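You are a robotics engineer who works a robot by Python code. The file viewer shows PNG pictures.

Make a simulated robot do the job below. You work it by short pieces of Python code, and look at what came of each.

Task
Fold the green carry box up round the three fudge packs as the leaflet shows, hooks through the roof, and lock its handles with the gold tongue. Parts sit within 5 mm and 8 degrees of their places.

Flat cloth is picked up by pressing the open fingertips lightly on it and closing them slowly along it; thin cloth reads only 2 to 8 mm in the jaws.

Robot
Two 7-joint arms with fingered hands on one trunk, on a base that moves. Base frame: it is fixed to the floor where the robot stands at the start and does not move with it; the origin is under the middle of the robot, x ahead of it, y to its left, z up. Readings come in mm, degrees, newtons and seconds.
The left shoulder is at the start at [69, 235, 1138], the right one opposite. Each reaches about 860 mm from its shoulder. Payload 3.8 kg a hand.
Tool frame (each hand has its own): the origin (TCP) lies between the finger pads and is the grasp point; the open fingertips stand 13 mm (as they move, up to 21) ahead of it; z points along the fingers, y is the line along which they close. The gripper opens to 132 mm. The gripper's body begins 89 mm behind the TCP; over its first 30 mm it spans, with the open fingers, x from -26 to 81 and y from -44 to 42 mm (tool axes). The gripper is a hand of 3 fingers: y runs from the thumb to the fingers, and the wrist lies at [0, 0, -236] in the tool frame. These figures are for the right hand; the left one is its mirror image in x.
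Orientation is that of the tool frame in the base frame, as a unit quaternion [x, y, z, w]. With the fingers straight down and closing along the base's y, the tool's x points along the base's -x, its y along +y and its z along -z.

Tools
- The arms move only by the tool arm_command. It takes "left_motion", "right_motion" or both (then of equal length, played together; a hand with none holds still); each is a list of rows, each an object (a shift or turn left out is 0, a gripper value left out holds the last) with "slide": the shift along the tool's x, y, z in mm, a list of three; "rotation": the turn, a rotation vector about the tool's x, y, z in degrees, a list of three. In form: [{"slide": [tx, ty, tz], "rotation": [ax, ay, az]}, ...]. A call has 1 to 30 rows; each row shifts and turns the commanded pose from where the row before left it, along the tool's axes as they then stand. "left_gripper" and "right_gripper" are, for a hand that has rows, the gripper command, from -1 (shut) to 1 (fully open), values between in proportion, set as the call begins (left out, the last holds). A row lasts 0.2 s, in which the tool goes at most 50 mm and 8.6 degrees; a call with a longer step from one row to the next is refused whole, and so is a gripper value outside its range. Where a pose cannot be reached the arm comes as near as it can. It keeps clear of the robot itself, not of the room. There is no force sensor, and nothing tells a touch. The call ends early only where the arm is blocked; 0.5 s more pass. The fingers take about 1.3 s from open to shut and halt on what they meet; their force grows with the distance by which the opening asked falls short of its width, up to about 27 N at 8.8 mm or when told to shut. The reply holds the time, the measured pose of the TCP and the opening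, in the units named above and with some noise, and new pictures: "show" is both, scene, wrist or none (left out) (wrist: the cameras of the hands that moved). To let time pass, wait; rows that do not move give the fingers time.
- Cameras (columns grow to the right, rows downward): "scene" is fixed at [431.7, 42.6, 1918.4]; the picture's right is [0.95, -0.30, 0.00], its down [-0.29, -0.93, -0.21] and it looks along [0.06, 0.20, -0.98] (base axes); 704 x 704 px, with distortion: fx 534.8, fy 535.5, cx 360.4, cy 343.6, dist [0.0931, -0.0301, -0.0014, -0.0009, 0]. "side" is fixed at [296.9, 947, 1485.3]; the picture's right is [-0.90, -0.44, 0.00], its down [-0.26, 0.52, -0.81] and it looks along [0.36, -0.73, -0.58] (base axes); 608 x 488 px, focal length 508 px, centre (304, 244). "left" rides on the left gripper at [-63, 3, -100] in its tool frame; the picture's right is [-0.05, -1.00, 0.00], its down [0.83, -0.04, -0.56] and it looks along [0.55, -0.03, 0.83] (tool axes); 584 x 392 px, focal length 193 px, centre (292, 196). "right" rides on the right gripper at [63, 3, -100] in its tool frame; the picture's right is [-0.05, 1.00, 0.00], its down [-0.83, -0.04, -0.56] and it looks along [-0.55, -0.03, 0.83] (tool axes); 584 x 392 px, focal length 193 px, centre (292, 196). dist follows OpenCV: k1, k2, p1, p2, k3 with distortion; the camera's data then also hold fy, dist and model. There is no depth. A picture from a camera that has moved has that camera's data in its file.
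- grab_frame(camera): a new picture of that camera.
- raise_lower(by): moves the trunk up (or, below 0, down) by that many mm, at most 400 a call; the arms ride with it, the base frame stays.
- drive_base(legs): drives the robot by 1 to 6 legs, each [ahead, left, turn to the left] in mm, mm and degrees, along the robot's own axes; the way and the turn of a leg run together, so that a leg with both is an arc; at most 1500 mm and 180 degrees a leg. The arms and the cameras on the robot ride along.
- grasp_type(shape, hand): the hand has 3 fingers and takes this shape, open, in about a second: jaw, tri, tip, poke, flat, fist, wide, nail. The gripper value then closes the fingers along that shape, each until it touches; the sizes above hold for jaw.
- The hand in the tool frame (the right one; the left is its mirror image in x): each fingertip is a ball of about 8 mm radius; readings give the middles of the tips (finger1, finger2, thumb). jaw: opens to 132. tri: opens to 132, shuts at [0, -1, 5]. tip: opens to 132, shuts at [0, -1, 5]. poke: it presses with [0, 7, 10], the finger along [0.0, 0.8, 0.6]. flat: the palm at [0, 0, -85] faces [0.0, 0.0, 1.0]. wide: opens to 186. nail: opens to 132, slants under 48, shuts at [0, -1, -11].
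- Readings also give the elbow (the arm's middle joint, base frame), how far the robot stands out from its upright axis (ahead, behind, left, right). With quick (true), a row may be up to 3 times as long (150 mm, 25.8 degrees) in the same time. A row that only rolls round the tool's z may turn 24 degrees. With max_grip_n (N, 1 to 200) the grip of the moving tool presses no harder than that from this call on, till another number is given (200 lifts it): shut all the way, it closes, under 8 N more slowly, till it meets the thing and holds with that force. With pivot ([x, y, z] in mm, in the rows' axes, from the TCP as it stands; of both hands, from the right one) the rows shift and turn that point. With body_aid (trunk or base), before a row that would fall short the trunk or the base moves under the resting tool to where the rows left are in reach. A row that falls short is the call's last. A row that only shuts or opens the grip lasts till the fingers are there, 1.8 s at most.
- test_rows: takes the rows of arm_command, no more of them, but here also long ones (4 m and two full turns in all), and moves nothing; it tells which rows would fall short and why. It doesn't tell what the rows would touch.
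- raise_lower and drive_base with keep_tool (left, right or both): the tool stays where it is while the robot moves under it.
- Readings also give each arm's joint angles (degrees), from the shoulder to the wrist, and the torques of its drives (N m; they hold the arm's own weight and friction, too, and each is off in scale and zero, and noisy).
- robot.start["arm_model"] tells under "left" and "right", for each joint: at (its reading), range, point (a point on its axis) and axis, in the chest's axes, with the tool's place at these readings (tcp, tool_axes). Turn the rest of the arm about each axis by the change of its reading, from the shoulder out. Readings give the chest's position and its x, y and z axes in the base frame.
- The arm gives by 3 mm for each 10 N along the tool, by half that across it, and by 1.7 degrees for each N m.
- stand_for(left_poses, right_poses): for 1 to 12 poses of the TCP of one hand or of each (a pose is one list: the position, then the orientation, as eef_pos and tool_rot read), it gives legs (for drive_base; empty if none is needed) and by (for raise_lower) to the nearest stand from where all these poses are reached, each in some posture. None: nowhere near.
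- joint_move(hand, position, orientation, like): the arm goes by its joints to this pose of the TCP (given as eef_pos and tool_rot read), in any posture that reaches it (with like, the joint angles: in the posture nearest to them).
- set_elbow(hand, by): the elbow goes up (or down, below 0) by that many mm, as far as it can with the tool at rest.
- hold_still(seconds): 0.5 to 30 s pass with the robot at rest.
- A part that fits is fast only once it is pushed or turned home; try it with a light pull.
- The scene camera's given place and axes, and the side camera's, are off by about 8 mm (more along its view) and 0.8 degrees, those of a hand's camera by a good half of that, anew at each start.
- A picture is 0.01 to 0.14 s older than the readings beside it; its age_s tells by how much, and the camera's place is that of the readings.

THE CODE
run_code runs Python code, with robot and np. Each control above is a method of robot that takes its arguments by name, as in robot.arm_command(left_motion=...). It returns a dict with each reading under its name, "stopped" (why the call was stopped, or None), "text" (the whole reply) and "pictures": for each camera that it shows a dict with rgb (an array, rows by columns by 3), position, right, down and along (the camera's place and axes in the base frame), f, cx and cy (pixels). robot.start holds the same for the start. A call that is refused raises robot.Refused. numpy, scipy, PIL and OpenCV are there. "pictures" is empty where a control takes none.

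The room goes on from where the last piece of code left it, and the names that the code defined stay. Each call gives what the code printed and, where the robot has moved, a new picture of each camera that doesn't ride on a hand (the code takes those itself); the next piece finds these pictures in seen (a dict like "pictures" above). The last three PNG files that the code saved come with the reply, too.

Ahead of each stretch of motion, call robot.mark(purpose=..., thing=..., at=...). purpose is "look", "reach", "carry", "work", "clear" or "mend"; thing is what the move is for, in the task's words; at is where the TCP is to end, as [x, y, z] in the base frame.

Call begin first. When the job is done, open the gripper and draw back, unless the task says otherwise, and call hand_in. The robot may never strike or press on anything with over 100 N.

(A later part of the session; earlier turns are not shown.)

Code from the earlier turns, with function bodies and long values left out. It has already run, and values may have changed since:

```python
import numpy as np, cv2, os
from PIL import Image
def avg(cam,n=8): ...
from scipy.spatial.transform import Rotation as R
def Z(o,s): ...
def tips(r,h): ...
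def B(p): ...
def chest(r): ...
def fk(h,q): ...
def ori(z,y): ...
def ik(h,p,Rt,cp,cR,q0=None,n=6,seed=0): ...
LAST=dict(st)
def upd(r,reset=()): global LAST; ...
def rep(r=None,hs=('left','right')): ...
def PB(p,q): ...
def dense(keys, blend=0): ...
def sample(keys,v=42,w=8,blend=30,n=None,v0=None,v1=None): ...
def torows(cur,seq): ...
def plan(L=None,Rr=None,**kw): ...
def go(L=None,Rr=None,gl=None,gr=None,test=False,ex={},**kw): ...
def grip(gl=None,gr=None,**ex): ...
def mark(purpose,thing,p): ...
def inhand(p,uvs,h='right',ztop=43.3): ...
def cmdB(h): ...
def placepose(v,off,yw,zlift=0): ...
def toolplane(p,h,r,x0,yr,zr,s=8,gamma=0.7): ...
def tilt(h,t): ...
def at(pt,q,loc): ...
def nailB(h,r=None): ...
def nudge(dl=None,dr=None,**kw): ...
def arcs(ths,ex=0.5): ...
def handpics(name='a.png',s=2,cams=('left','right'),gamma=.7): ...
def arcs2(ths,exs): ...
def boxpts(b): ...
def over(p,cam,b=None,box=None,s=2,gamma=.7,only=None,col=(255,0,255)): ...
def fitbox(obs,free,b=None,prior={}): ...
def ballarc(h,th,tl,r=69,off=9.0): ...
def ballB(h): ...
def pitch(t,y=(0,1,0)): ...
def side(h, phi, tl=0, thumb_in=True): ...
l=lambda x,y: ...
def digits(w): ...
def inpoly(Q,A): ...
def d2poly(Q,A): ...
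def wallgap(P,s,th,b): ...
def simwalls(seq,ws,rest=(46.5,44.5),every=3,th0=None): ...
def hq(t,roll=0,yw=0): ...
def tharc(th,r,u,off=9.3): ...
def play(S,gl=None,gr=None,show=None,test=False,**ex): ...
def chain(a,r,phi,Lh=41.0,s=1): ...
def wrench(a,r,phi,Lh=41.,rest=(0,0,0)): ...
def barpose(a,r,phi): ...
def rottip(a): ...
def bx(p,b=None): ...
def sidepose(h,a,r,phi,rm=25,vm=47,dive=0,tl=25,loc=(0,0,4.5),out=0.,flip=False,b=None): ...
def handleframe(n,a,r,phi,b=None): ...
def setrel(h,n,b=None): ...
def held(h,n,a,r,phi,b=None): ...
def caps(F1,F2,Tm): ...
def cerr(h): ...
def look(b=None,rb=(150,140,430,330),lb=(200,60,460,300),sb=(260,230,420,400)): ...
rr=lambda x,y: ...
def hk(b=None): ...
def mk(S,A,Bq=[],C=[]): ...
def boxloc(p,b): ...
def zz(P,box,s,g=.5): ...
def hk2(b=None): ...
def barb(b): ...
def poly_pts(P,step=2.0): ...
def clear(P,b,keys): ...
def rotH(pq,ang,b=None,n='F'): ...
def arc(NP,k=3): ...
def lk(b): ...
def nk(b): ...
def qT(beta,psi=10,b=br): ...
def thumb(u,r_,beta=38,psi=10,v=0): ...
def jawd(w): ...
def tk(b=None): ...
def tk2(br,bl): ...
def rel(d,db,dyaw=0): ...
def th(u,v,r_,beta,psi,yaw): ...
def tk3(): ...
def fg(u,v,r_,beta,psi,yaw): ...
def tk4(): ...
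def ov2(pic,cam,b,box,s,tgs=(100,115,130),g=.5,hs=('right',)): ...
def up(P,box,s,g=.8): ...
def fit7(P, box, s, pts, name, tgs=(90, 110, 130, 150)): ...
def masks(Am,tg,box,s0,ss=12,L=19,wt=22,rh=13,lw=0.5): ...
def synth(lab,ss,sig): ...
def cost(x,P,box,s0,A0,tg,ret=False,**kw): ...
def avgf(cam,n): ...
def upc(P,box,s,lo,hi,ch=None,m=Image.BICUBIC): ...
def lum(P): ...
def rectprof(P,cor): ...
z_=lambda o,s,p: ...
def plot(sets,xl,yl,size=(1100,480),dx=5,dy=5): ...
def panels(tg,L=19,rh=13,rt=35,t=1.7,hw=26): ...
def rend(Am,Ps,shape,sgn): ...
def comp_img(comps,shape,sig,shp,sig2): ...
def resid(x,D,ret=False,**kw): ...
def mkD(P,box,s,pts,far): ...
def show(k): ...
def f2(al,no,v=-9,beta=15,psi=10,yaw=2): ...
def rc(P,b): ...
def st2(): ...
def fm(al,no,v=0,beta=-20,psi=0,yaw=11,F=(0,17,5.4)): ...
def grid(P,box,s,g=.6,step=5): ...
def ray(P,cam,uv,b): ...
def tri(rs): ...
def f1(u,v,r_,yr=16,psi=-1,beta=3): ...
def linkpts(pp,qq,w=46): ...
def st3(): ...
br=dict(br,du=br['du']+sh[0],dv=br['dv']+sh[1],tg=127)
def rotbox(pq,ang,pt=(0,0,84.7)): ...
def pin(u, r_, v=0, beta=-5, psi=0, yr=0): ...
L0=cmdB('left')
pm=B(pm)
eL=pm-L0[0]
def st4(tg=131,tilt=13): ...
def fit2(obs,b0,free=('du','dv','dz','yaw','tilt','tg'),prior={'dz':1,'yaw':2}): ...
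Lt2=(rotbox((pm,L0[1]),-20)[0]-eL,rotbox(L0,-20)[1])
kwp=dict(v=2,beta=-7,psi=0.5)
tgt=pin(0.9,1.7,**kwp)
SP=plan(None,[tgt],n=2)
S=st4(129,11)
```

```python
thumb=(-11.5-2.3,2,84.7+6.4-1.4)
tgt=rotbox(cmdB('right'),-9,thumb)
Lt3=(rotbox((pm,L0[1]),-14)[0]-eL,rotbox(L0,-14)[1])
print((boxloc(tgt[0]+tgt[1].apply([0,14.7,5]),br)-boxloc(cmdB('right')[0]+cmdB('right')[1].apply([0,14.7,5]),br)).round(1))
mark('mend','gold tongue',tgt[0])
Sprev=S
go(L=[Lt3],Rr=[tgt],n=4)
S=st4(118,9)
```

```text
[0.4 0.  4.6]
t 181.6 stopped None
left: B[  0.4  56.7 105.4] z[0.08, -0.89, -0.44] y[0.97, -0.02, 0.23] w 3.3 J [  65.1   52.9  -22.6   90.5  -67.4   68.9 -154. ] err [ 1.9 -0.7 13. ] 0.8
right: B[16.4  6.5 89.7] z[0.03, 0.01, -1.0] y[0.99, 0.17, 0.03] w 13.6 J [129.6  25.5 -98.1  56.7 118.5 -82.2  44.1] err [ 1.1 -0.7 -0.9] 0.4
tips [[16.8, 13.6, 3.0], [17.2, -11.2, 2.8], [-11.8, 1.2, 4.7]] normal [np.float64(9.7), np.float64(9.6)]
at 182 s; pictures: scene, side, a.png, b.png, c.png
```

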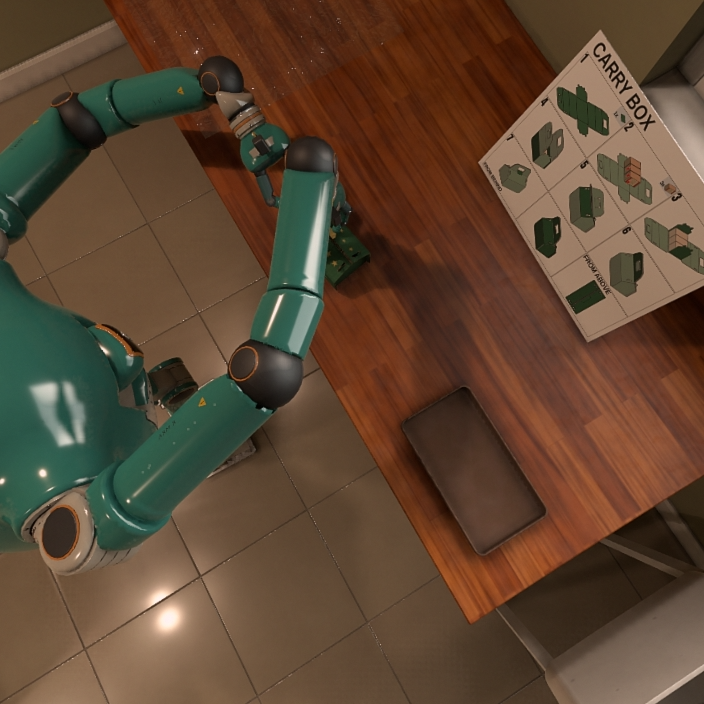

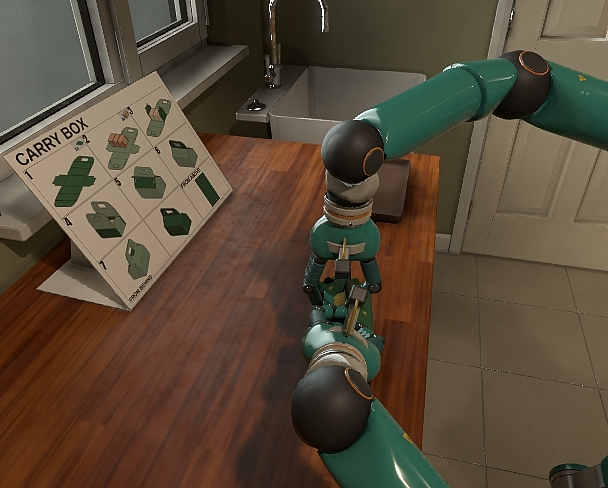

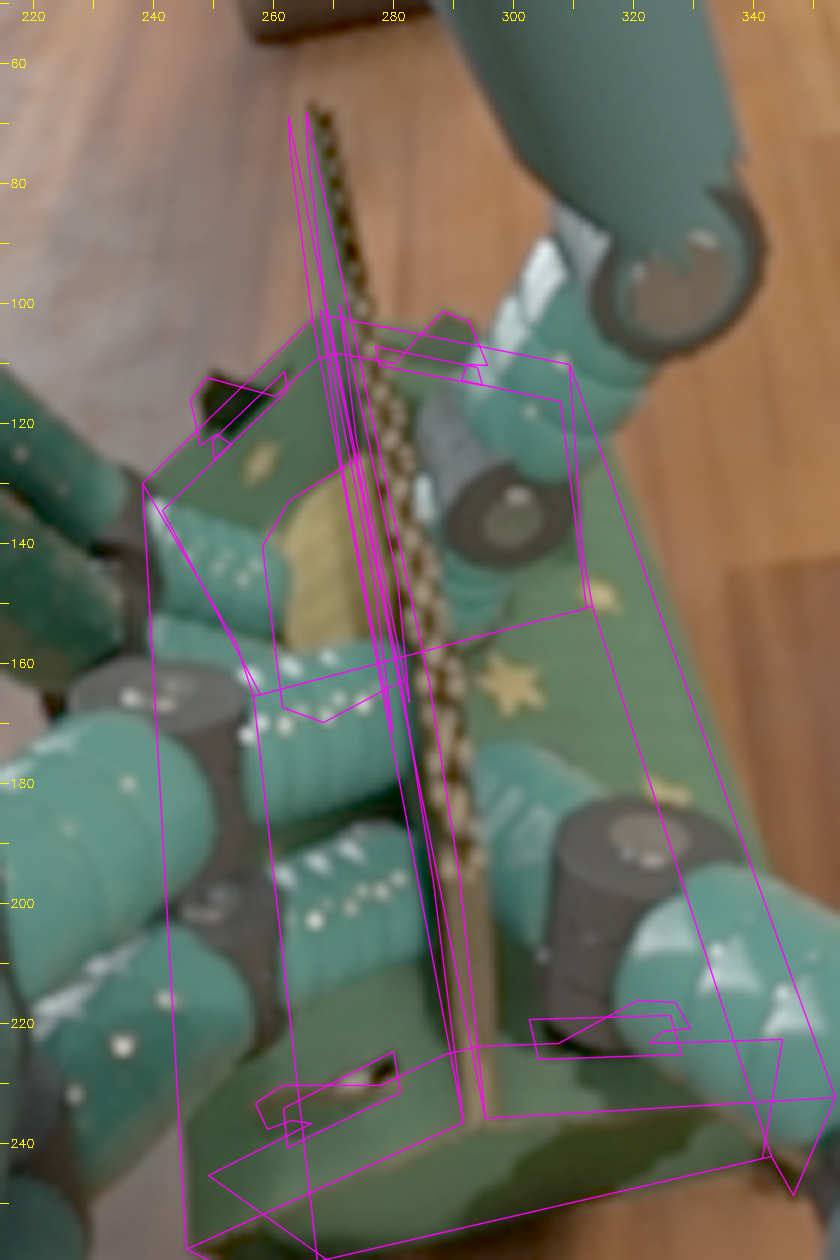

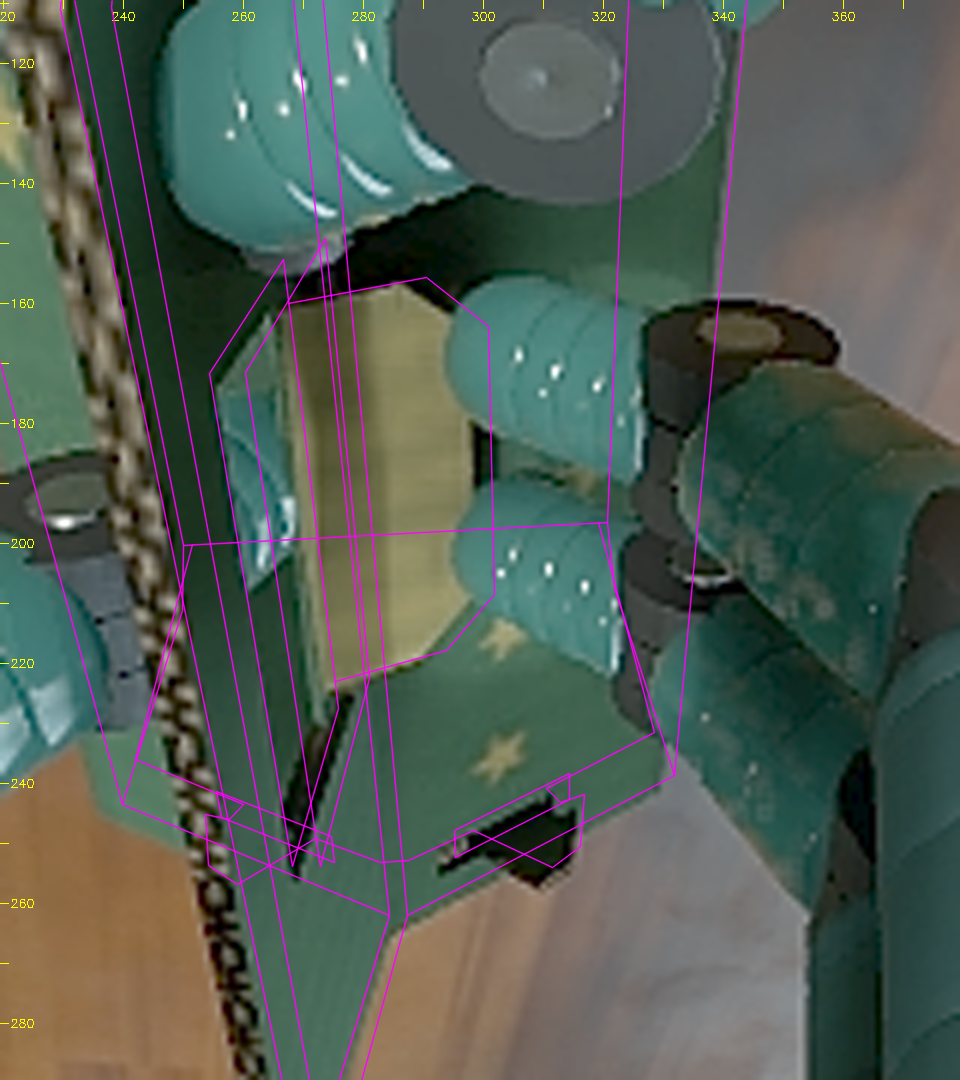

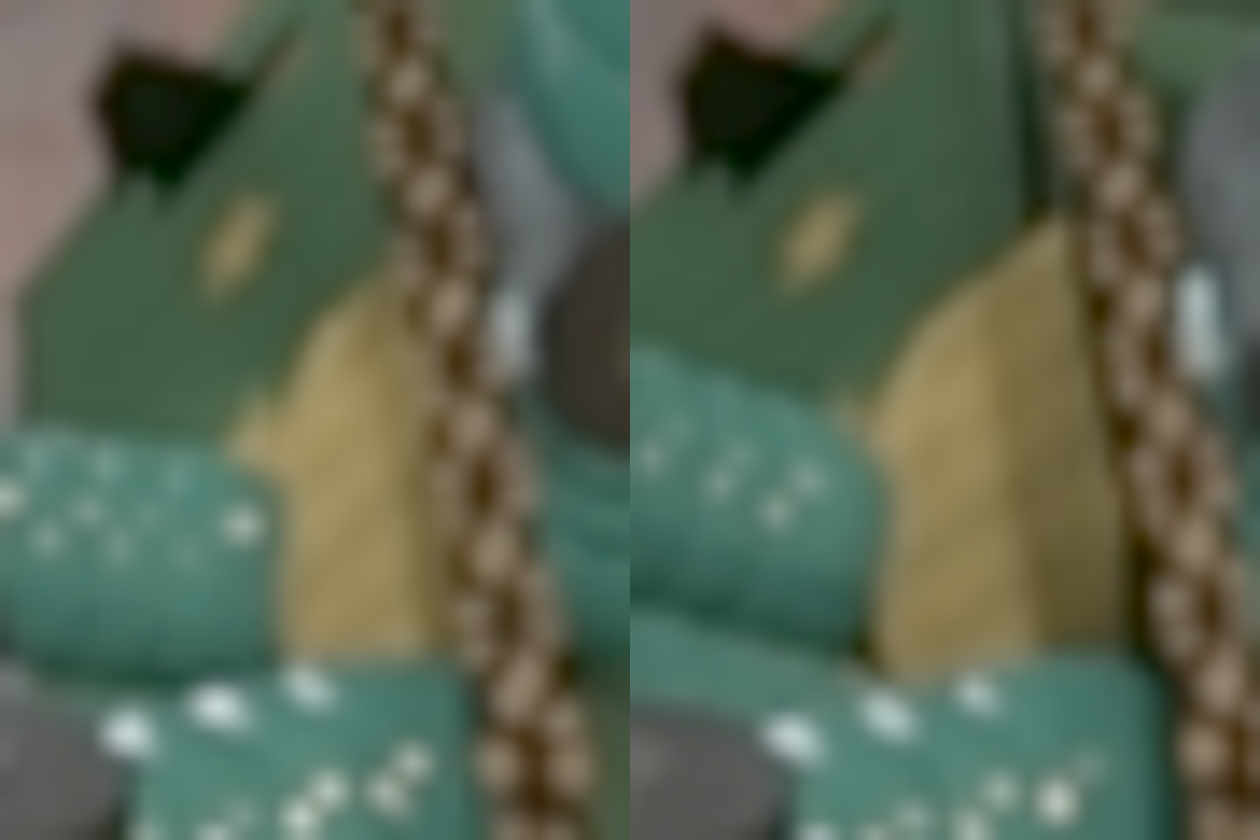

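```python
a=Z((220,110),6); c_=Z((245,110),14); b_=Z((215,50),6)
oR=[('right',S['right'],k,i,a(*uv)) for k,i,uv in (('tg',1,(393,285)),('tg',4,(422,660)),('tg',5,(330,690)),('rF',2,(390,935)),('oF',2,(298,878)),('oF',1,(220,370)),('rN',3,(92,805)))]
b3=fit2(oR,dict(br,tilt=11,tg=122))
oL=[('left',S['left'],'tg',5,c_(432,220)),('left',S['left'],'tg',4,c_(284,333)),('left',S['left'],'tg',3,c_(242,432)),('left',S['left'],'hF',3,b_(311,103)),('left',S['left'],'rF',1,b_(478,1118)),('left',S['left'],'rF',3,b_(148,490))]
b4=fit2(oL,dict(br,tilt=11,tg=122))
grid(S['right'],(250,145,320,235),12).save('a.png')
grid(S['left'],(245,112,290,165),18).save('b.png')
```

```text
{'du': 10.9, 'dv': 4.9, 'dz': -2.3, 'yaw': 9.7, 'tilt': 6.5, 'tg': 117.8} abs tongue 111.3 res [ 1.  -0.5  0.2 -0.3 -3.1  0.3 -1.1 -2.2  0.2 -0.4 -0.2  1.   1.2  0.7  0.8 -0.1]
{'du': 13.6, 'dv': 4.3, 'dz': -2.7, 'yaw': 10.4, 'tilt': 11.9, 'tg': 128.0} abs tongue 116.1 res [ 0.4 -0.5  0.4 -0.3 -0.6  0.8  0.   1.4  0.  -0.  -0.2 -1.1  0.4  0.2]
at 182 s; pictures: a.png, b.png
```

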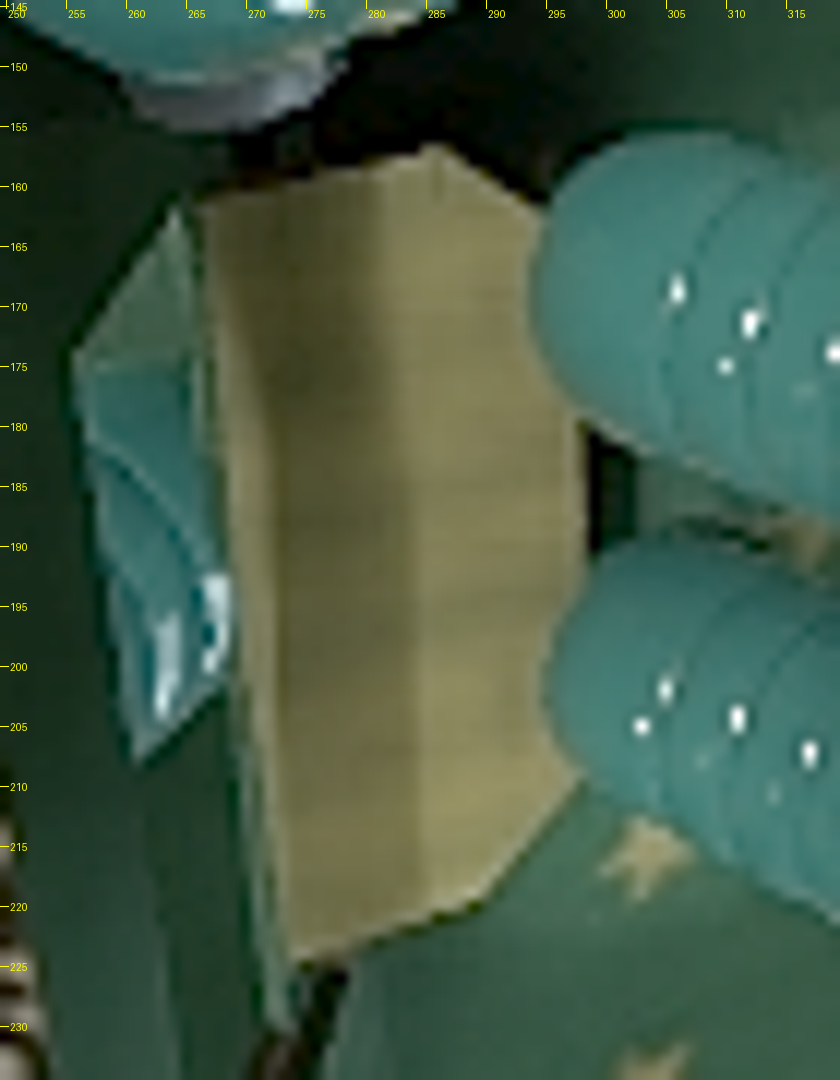

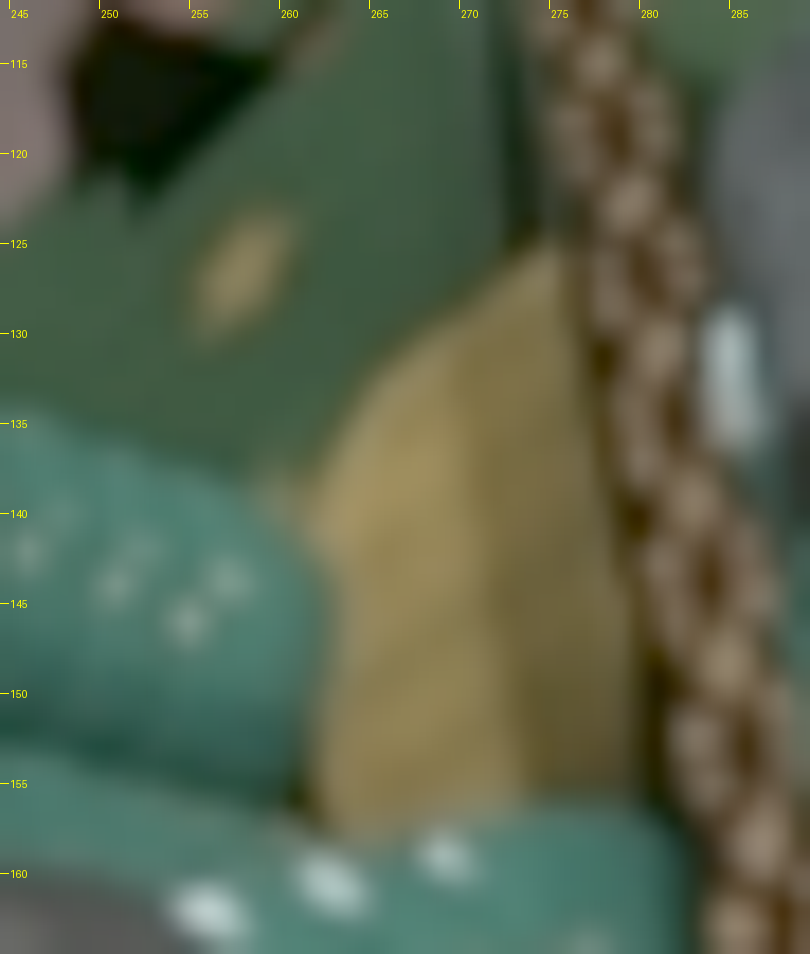

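```python
def Lroll(a): return (rotbox((pm,L0[1]),a)[0]-eL,rotbox(L0,a)[1])
tgt=Lroll(-2)
mark('mend','handles',tgt[0])
Sprev=S
go(L=[tgt],n=5)
rep()
S=st4(118,3)
grid(S['right'],(250,145,320,235),12).save('c.png')
```

```text
t 183.1 stopped None
left: B[  4.   57.9 104.5] z[-0.01, -0.91, -0.42] y[1.0, -0.02, 0.03] w 2.7 J [  68.1   50.9  -24.    83.   -62.6   74.1 -149.3] err [ 0.9 -0.4 11.7] 1.0
t 183.1 stopped None
left: B[  4.   57.9 104.5] z[-0.01, -0.91, -0.42] y[1.0, -0.02, 0.03] w 2.7 J [  68.1   50.9  -24.    83.   -62.6   74.1 -149.3] err [ 0.9 -0.4 11.7] 1.0
right: B[16.3  7.4 90.6] z[0.03, 0.01, -1.0] y[0.98, 0.17, 0.04] w 10.4 J [129.8  25.6 -98.2  56.9 118.3 -82.   44.2] err [ 1.   0.3 -0. ] 0.2
tips [[11.5, 13.8, 6.1], [10.6, -9.8, 5.7], [-11.3, 2.7, 4.7]] normal [np.float64(9.7), np.float64(8.9)]
at 183 s; pictures: scene, side, a.png, b.png, c.png
```

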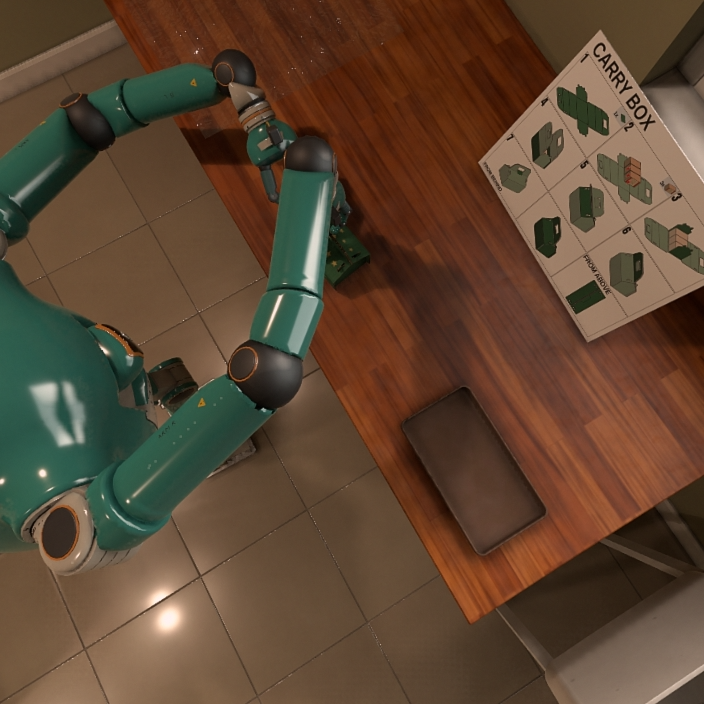

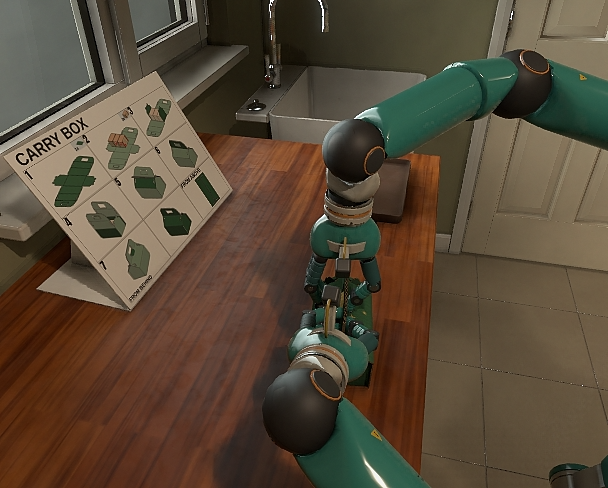

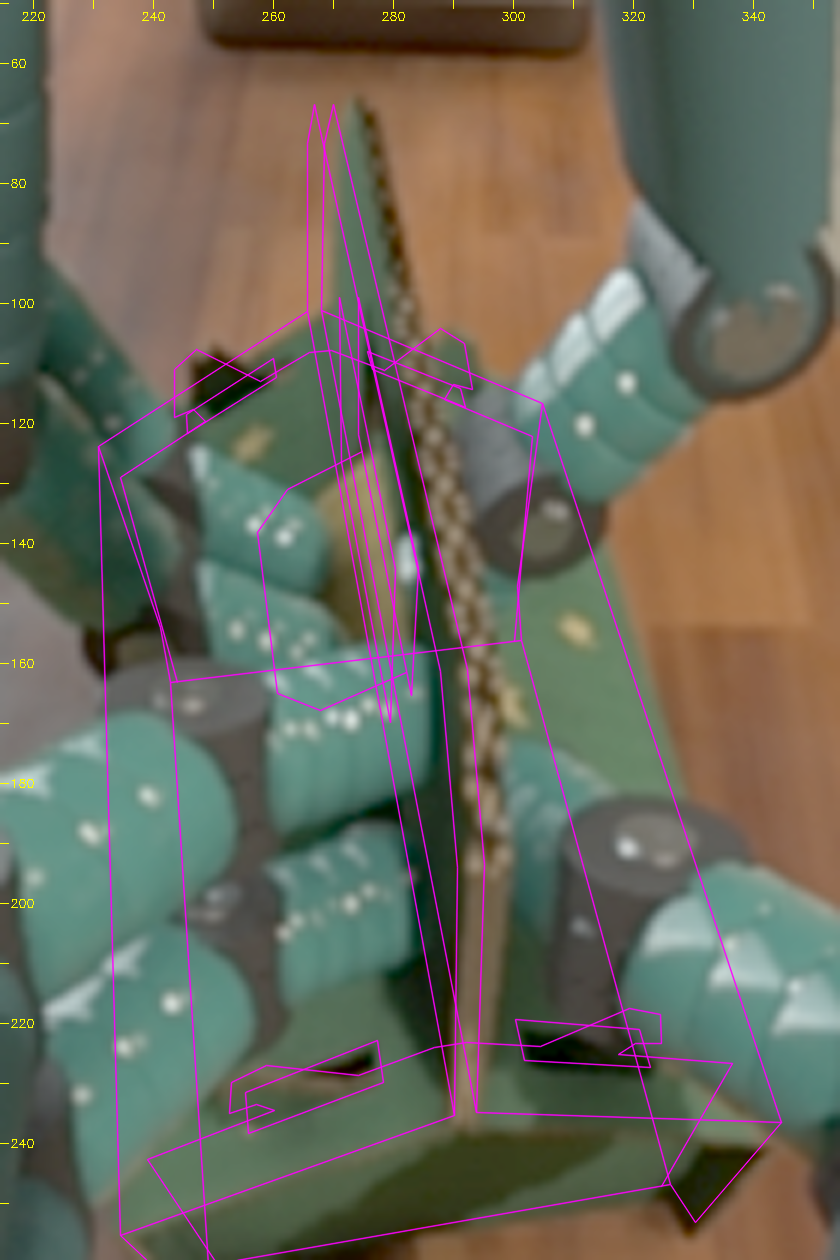

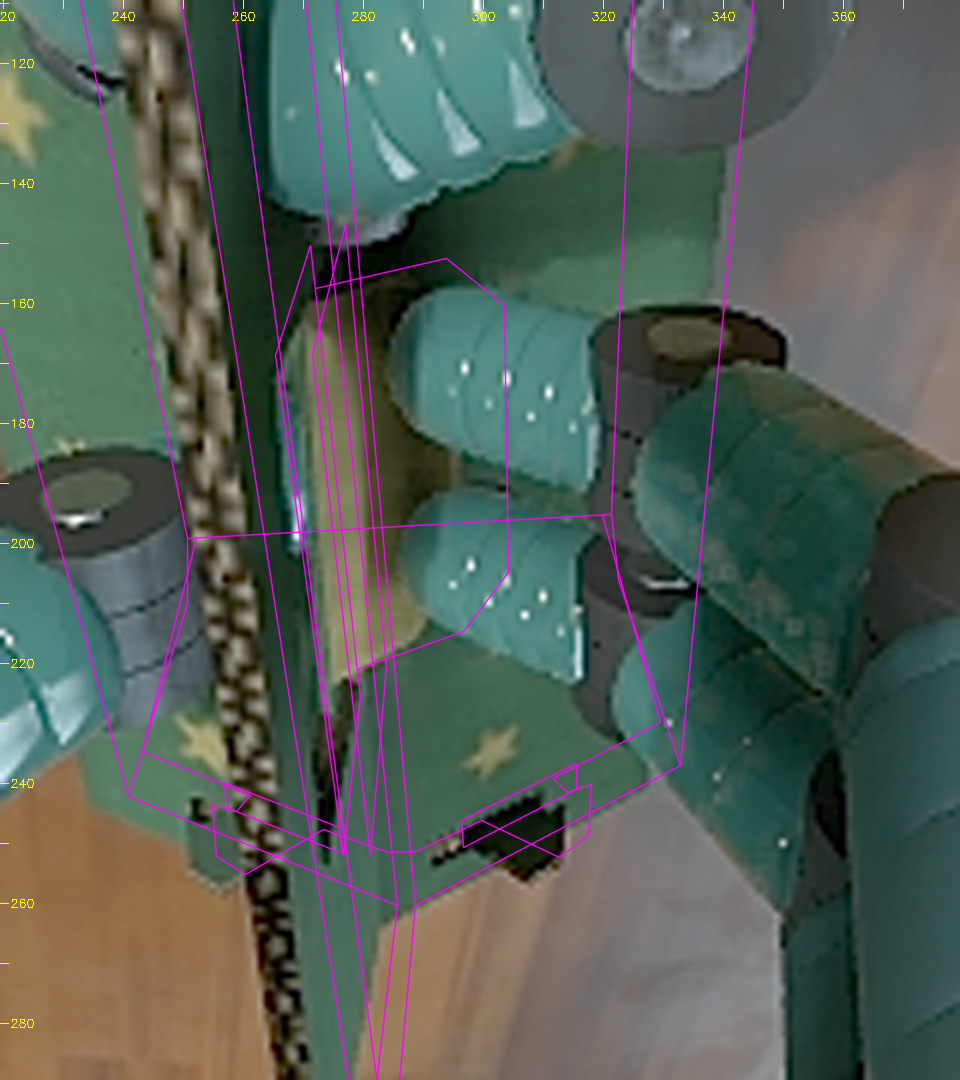

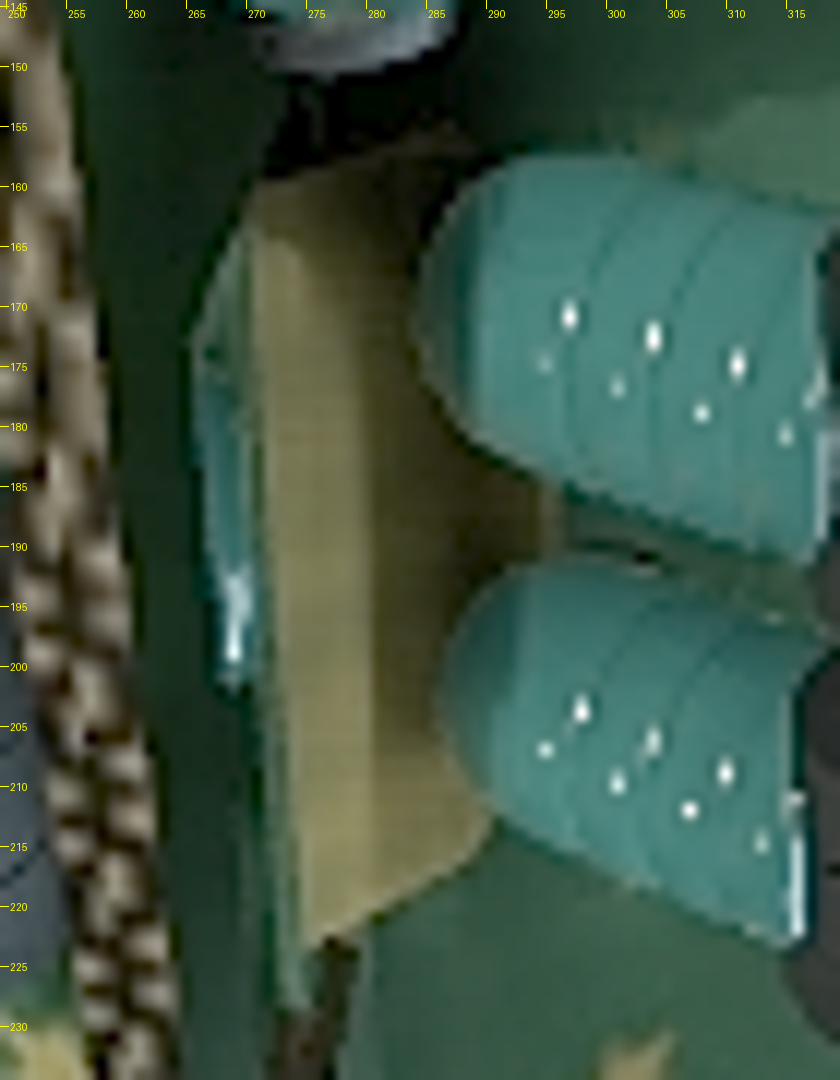

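```python
tp=cmdB('right')[0]+R.from_euler('z',br['yaw'],degrees=True).apply([1.5,0,5])
mark('clear','gold tongue',tp)
Sprev=S
go(Rr=[(tp,cmdB('right')[1])],gr=36,n=3)
S=st4(132,3)
grid(S['right'],(250,145,320,235),12).save('c.png')
```

```text
t 184.1 stopped None
right: B[18.4  6.2 98.6] z[0.03, 0.02, -1.0] y[0.99, 0.17, 0.03] w 34.5 J [130.   25.4 -97.8  55.8 118.6 -83.1  43.6] err [ 1.7 -1.2  3. ] 0.4
tips [[26.7, 12.0, 13.7], [26.7, -11.5, 13.0], [-21.7, 1.3, 12.3]] normal [np.float64(23.7), np.float64(23.2)]
at 184 s; pictures: scene, side, a.png, b.png, c.png
```

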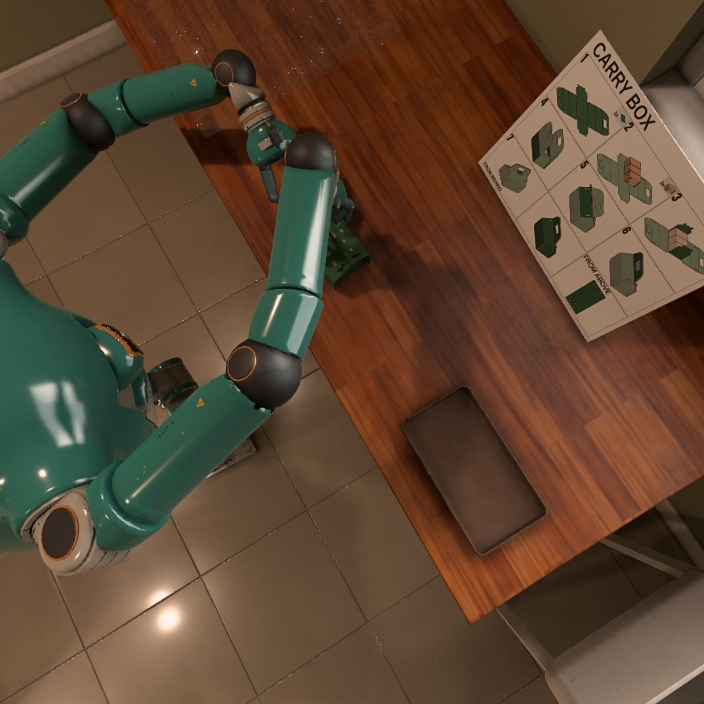

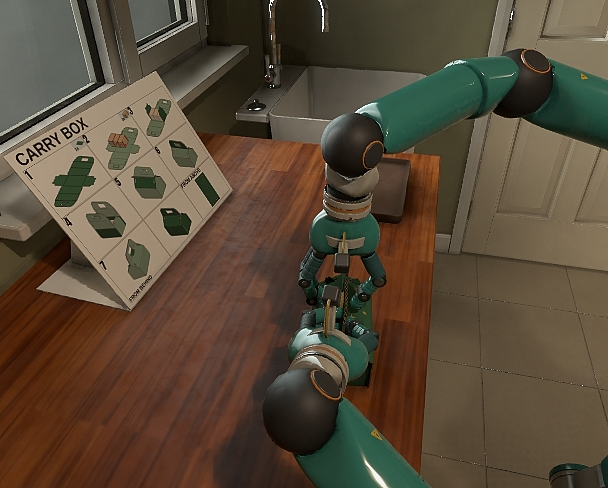

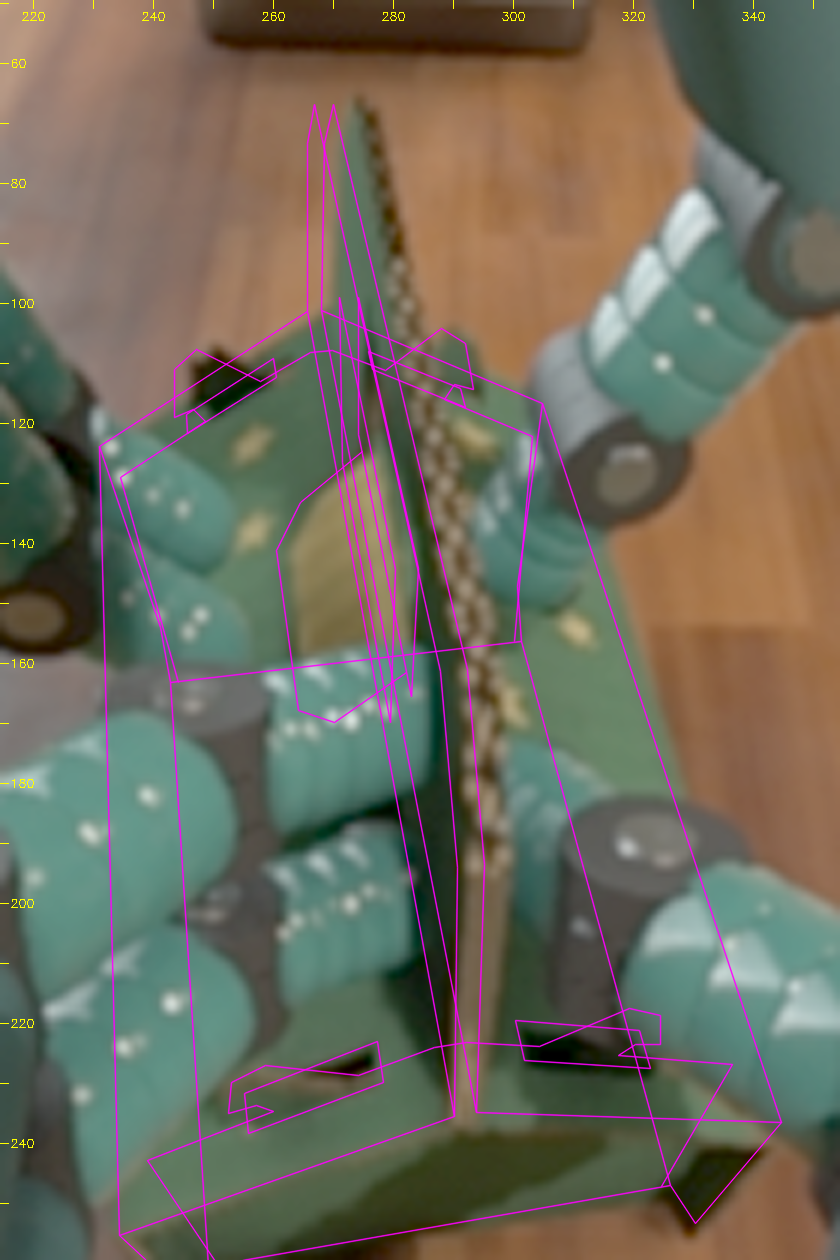

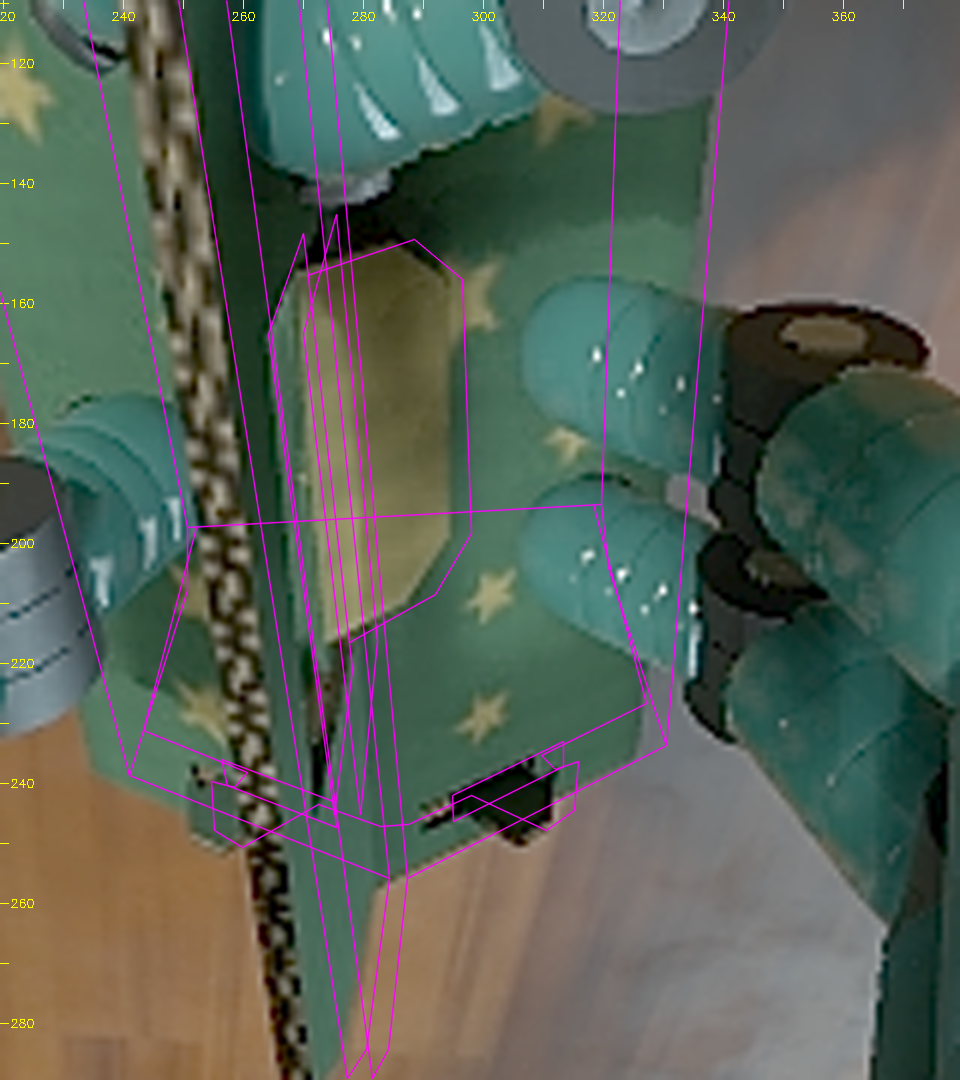

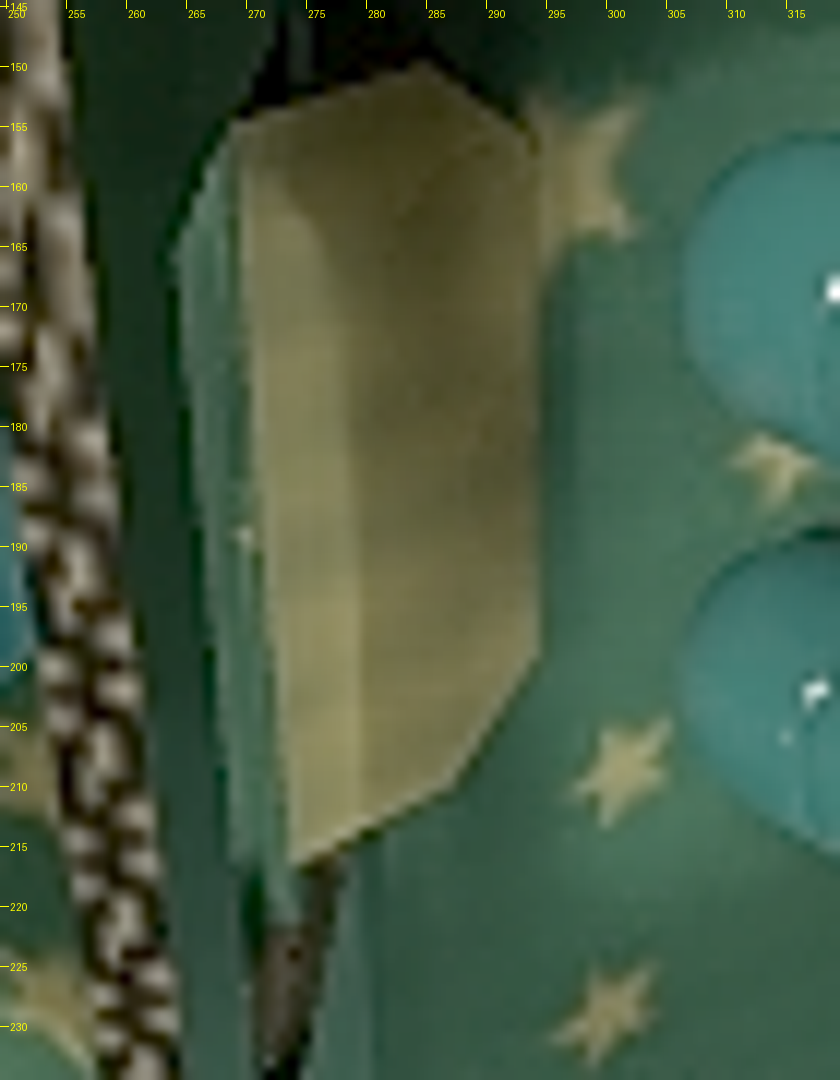

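```python
a=Z((220,110),6); b_=Z((215,50),6); g=Z((250,145),12)
oR=[('right',S['right'],k,i,uv) for k,i,uv in (('tg',0,g(235,122)),('tg',1,g(420,62)),('tg',3,g(540,652)),('tg',4,g(455,782)),('tg',5,g(290,866)),('rF',2,a(378,890)),('rN',3,a(90,772)),('rF',3,a(635,760)))]
oL=[('left',S['left'],k,i,b_(*uv)) for k,i,uv in (('hF',3,(357,100)),('rF',2,(333,308)),('rF',1,(457,1125)),('rN',0,(775,1145)),('tg',5,(375,452)),('tg',4,(315,495)),('tg',3,(290,545)))]
b3=fit2(oR,dict(br,tilt=6,tg=135),prior={'dz':1,'yaw':2,'tilt':1})
b4=fit2(oL,dict(br,tilt=6,tg=135))
br=dict(b3); bl=dict(b4)
def lbody(u,v,z,pitch=25):
    pt=np.radians(pitch); qq=R.from_euler('z',bl['yaw'],degrees=True)*ori([0,-np.cos(pt),-np.sin(pt)],[1,0,0])
    return bx([u,v,z],bl),qq
def thumb(u,r_,v=-33,beta=3,w=34.5):
    be=np.radians(beta); qq=R.from_euler('z',br['yaw'],degrees=True)*ori([np.sin(be),0,-np.cos(be)],[np.cos(be),0,np.sin(be)])
    return at(bx([u,v,84.7+r_],br),qq,np.array([0,-(w/2+7.5),4.]))
print(cmdB('left')[0],lbody(0,48,32)[0])
go(L=[lbody(0,58,105),lbody(0,48,32)],test=True)
go(Rr=[thumb(-17,35),thumb(22,32),thumb(-20,24),thumb(-45,38)],test=True)
```

```text
{'du': 12.3, 'dv': 5.5, 'dz': -2.4, 'yaw': 7.5, 'tilt': 5.9, 'tg': 138.3} abs tongue 132.4 res [-0.4  0.6  1.6 -0.2 -1.   0.2  0.1 -0.4 -0.3  0.8 -0.7 -1.2  1.1 -0.2  0.4 -0.5  0.7 -1.2 -0.1]
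{'du': 13.0, 'dv': 5.6, 'dz': -2.4, 'yaw': 8.1, 'tilt': 5.6, 'tg': 132.6} abs tongue 126.9 res [-0.1  0.6 -0.1  0.6 -1.4 -0.1  1.3 -0.7  0.9 -0.4 -0.   0.4 -0.2  0.   0.7 -0.9]
[ 3.1 58.3 92.8] [ 6.3 53.1 29.6]
3 rows; every row is in reach
left fingertips at the last pose, as now bent (base frame): [[485.0, 481.0, 946.0], [482.0, 490.0, 924.0], [469.0, 481.0, 936.0]]
4 rows; every row is in reach
right fingertips at the last pose, as now bent (base frame): [[502.0, 423.0, 1029.0], [510.0, 400.0, 1027.0], [460.0, 394.0, 1026.0]]
at 184 s; pictures: scene, side
```

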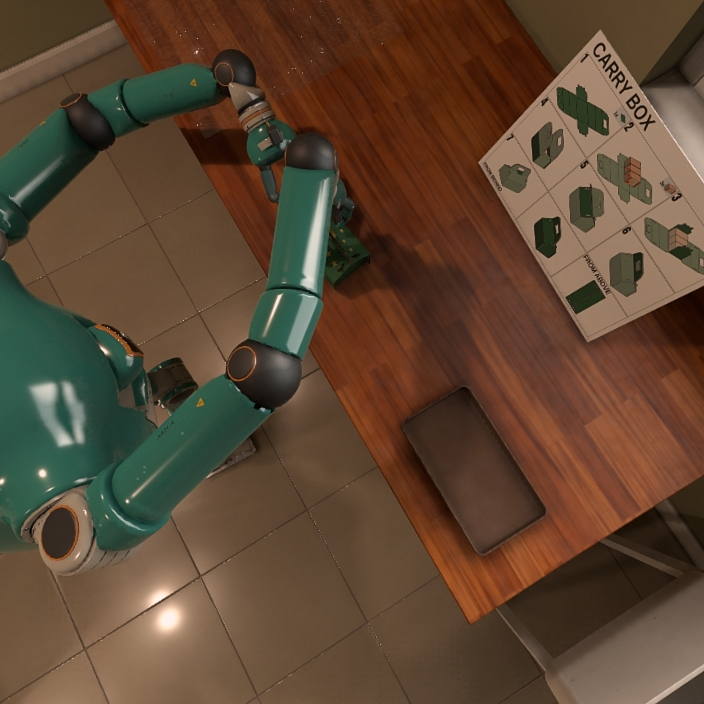

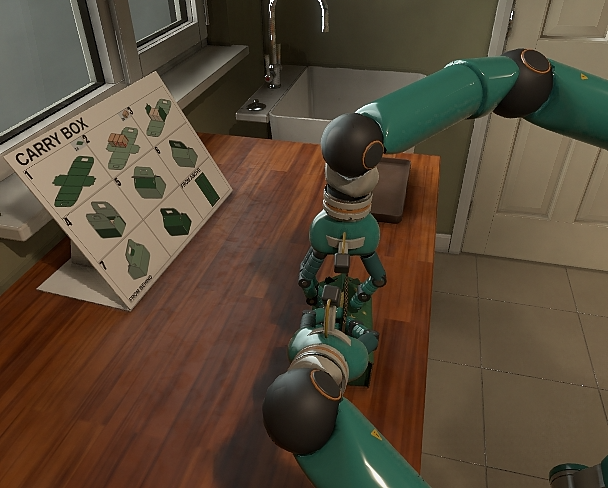

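```python
tg_=thumb(-18,33)
mark('mend','handles',tg_[0])
pl0,ql0=cmdB('left')
go(L=[(pl0+[0,0,9.5],ql0)],Rr=[tg_],n=4)
tgt=lbody(0,48,31)
mark('mend','carry box',tgt[0])
SP1=plan([lbody(0,60,108)],None,n=5)
ks=[SP1['left'][-1],PB(*tgt)]
SP1['left']=list(SP1['left'])+list(sample(ks,n=6))
play(SP1,118,None); rep()
S={c:avg(c,12) for c in ('right','left')}
b=dict(bl)
Image.fromarray(over(S['left'],'left',b,box=(170,0,420,300),s=4,gamma=.5)).save('a.png')
Image.fromarray(over(S['right'],'right',br,box=(200,60,400,290),s=5,gamma=.55)).save('b.png')
print([boxloc(B(t),bl).round(1).tolist() for t in tips(LAST,'left')],[(boxloc(B(t),br)-[0,0,84.7]).round(1).tolist() for t in tips(LAST,'right')])
```

```text
t 185.8 stopped None
left: B[  4.6  57.8 105.3] z[-0.01, -0.9, -0.43] y[1.0, -0.02, 0.02] w 2.1 J [  68.5   51.2  -24.2   82.9  -62.7   74.5 -148.5] err [ 1.5 -0.5  3. ] 0.2
right: B[ 25.5 -25.3 120.6] z[0.05, 0.01, -1.0] y[0.99, 0.13, 0.05] w 36.7 J [131.4  30.6 -97.4  59.2 117.8 -84.4  44.8] err [ 2.5  1.  -0. ] 0.2
t 188.4 stopped None
left: B[ 9.3 55.  30.9] z[0.13, -0.9, -0.42] y[0.99, 0.14, 0.0] w 117.2 J [  58.5   50.2  -25.2   88.7  -69.2   62.  -146.6] err [3.  1.9 2.2] 0.2
right: B[ 25.1 -25.2 121.7] z[0.05, 0.01, -1.0] y[0.99, 0.13, 0.05] w 36.7 J [131.3  30.6 -97.4  59.2 117.8 -84.4  44.7] err [2.  1.1 1.1] 0.2
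[[70.2, 40.1, 42.0], [69.5, 48.9, 20.4], [-65.0, 46.6, 31.8]] [[35.3, -20.6, 35.7], [34.0, -43.8, 35.6], [-17.6, -32.0, 34.3]]
at 188 s; pictures: scene, side, a.png, b.png
```

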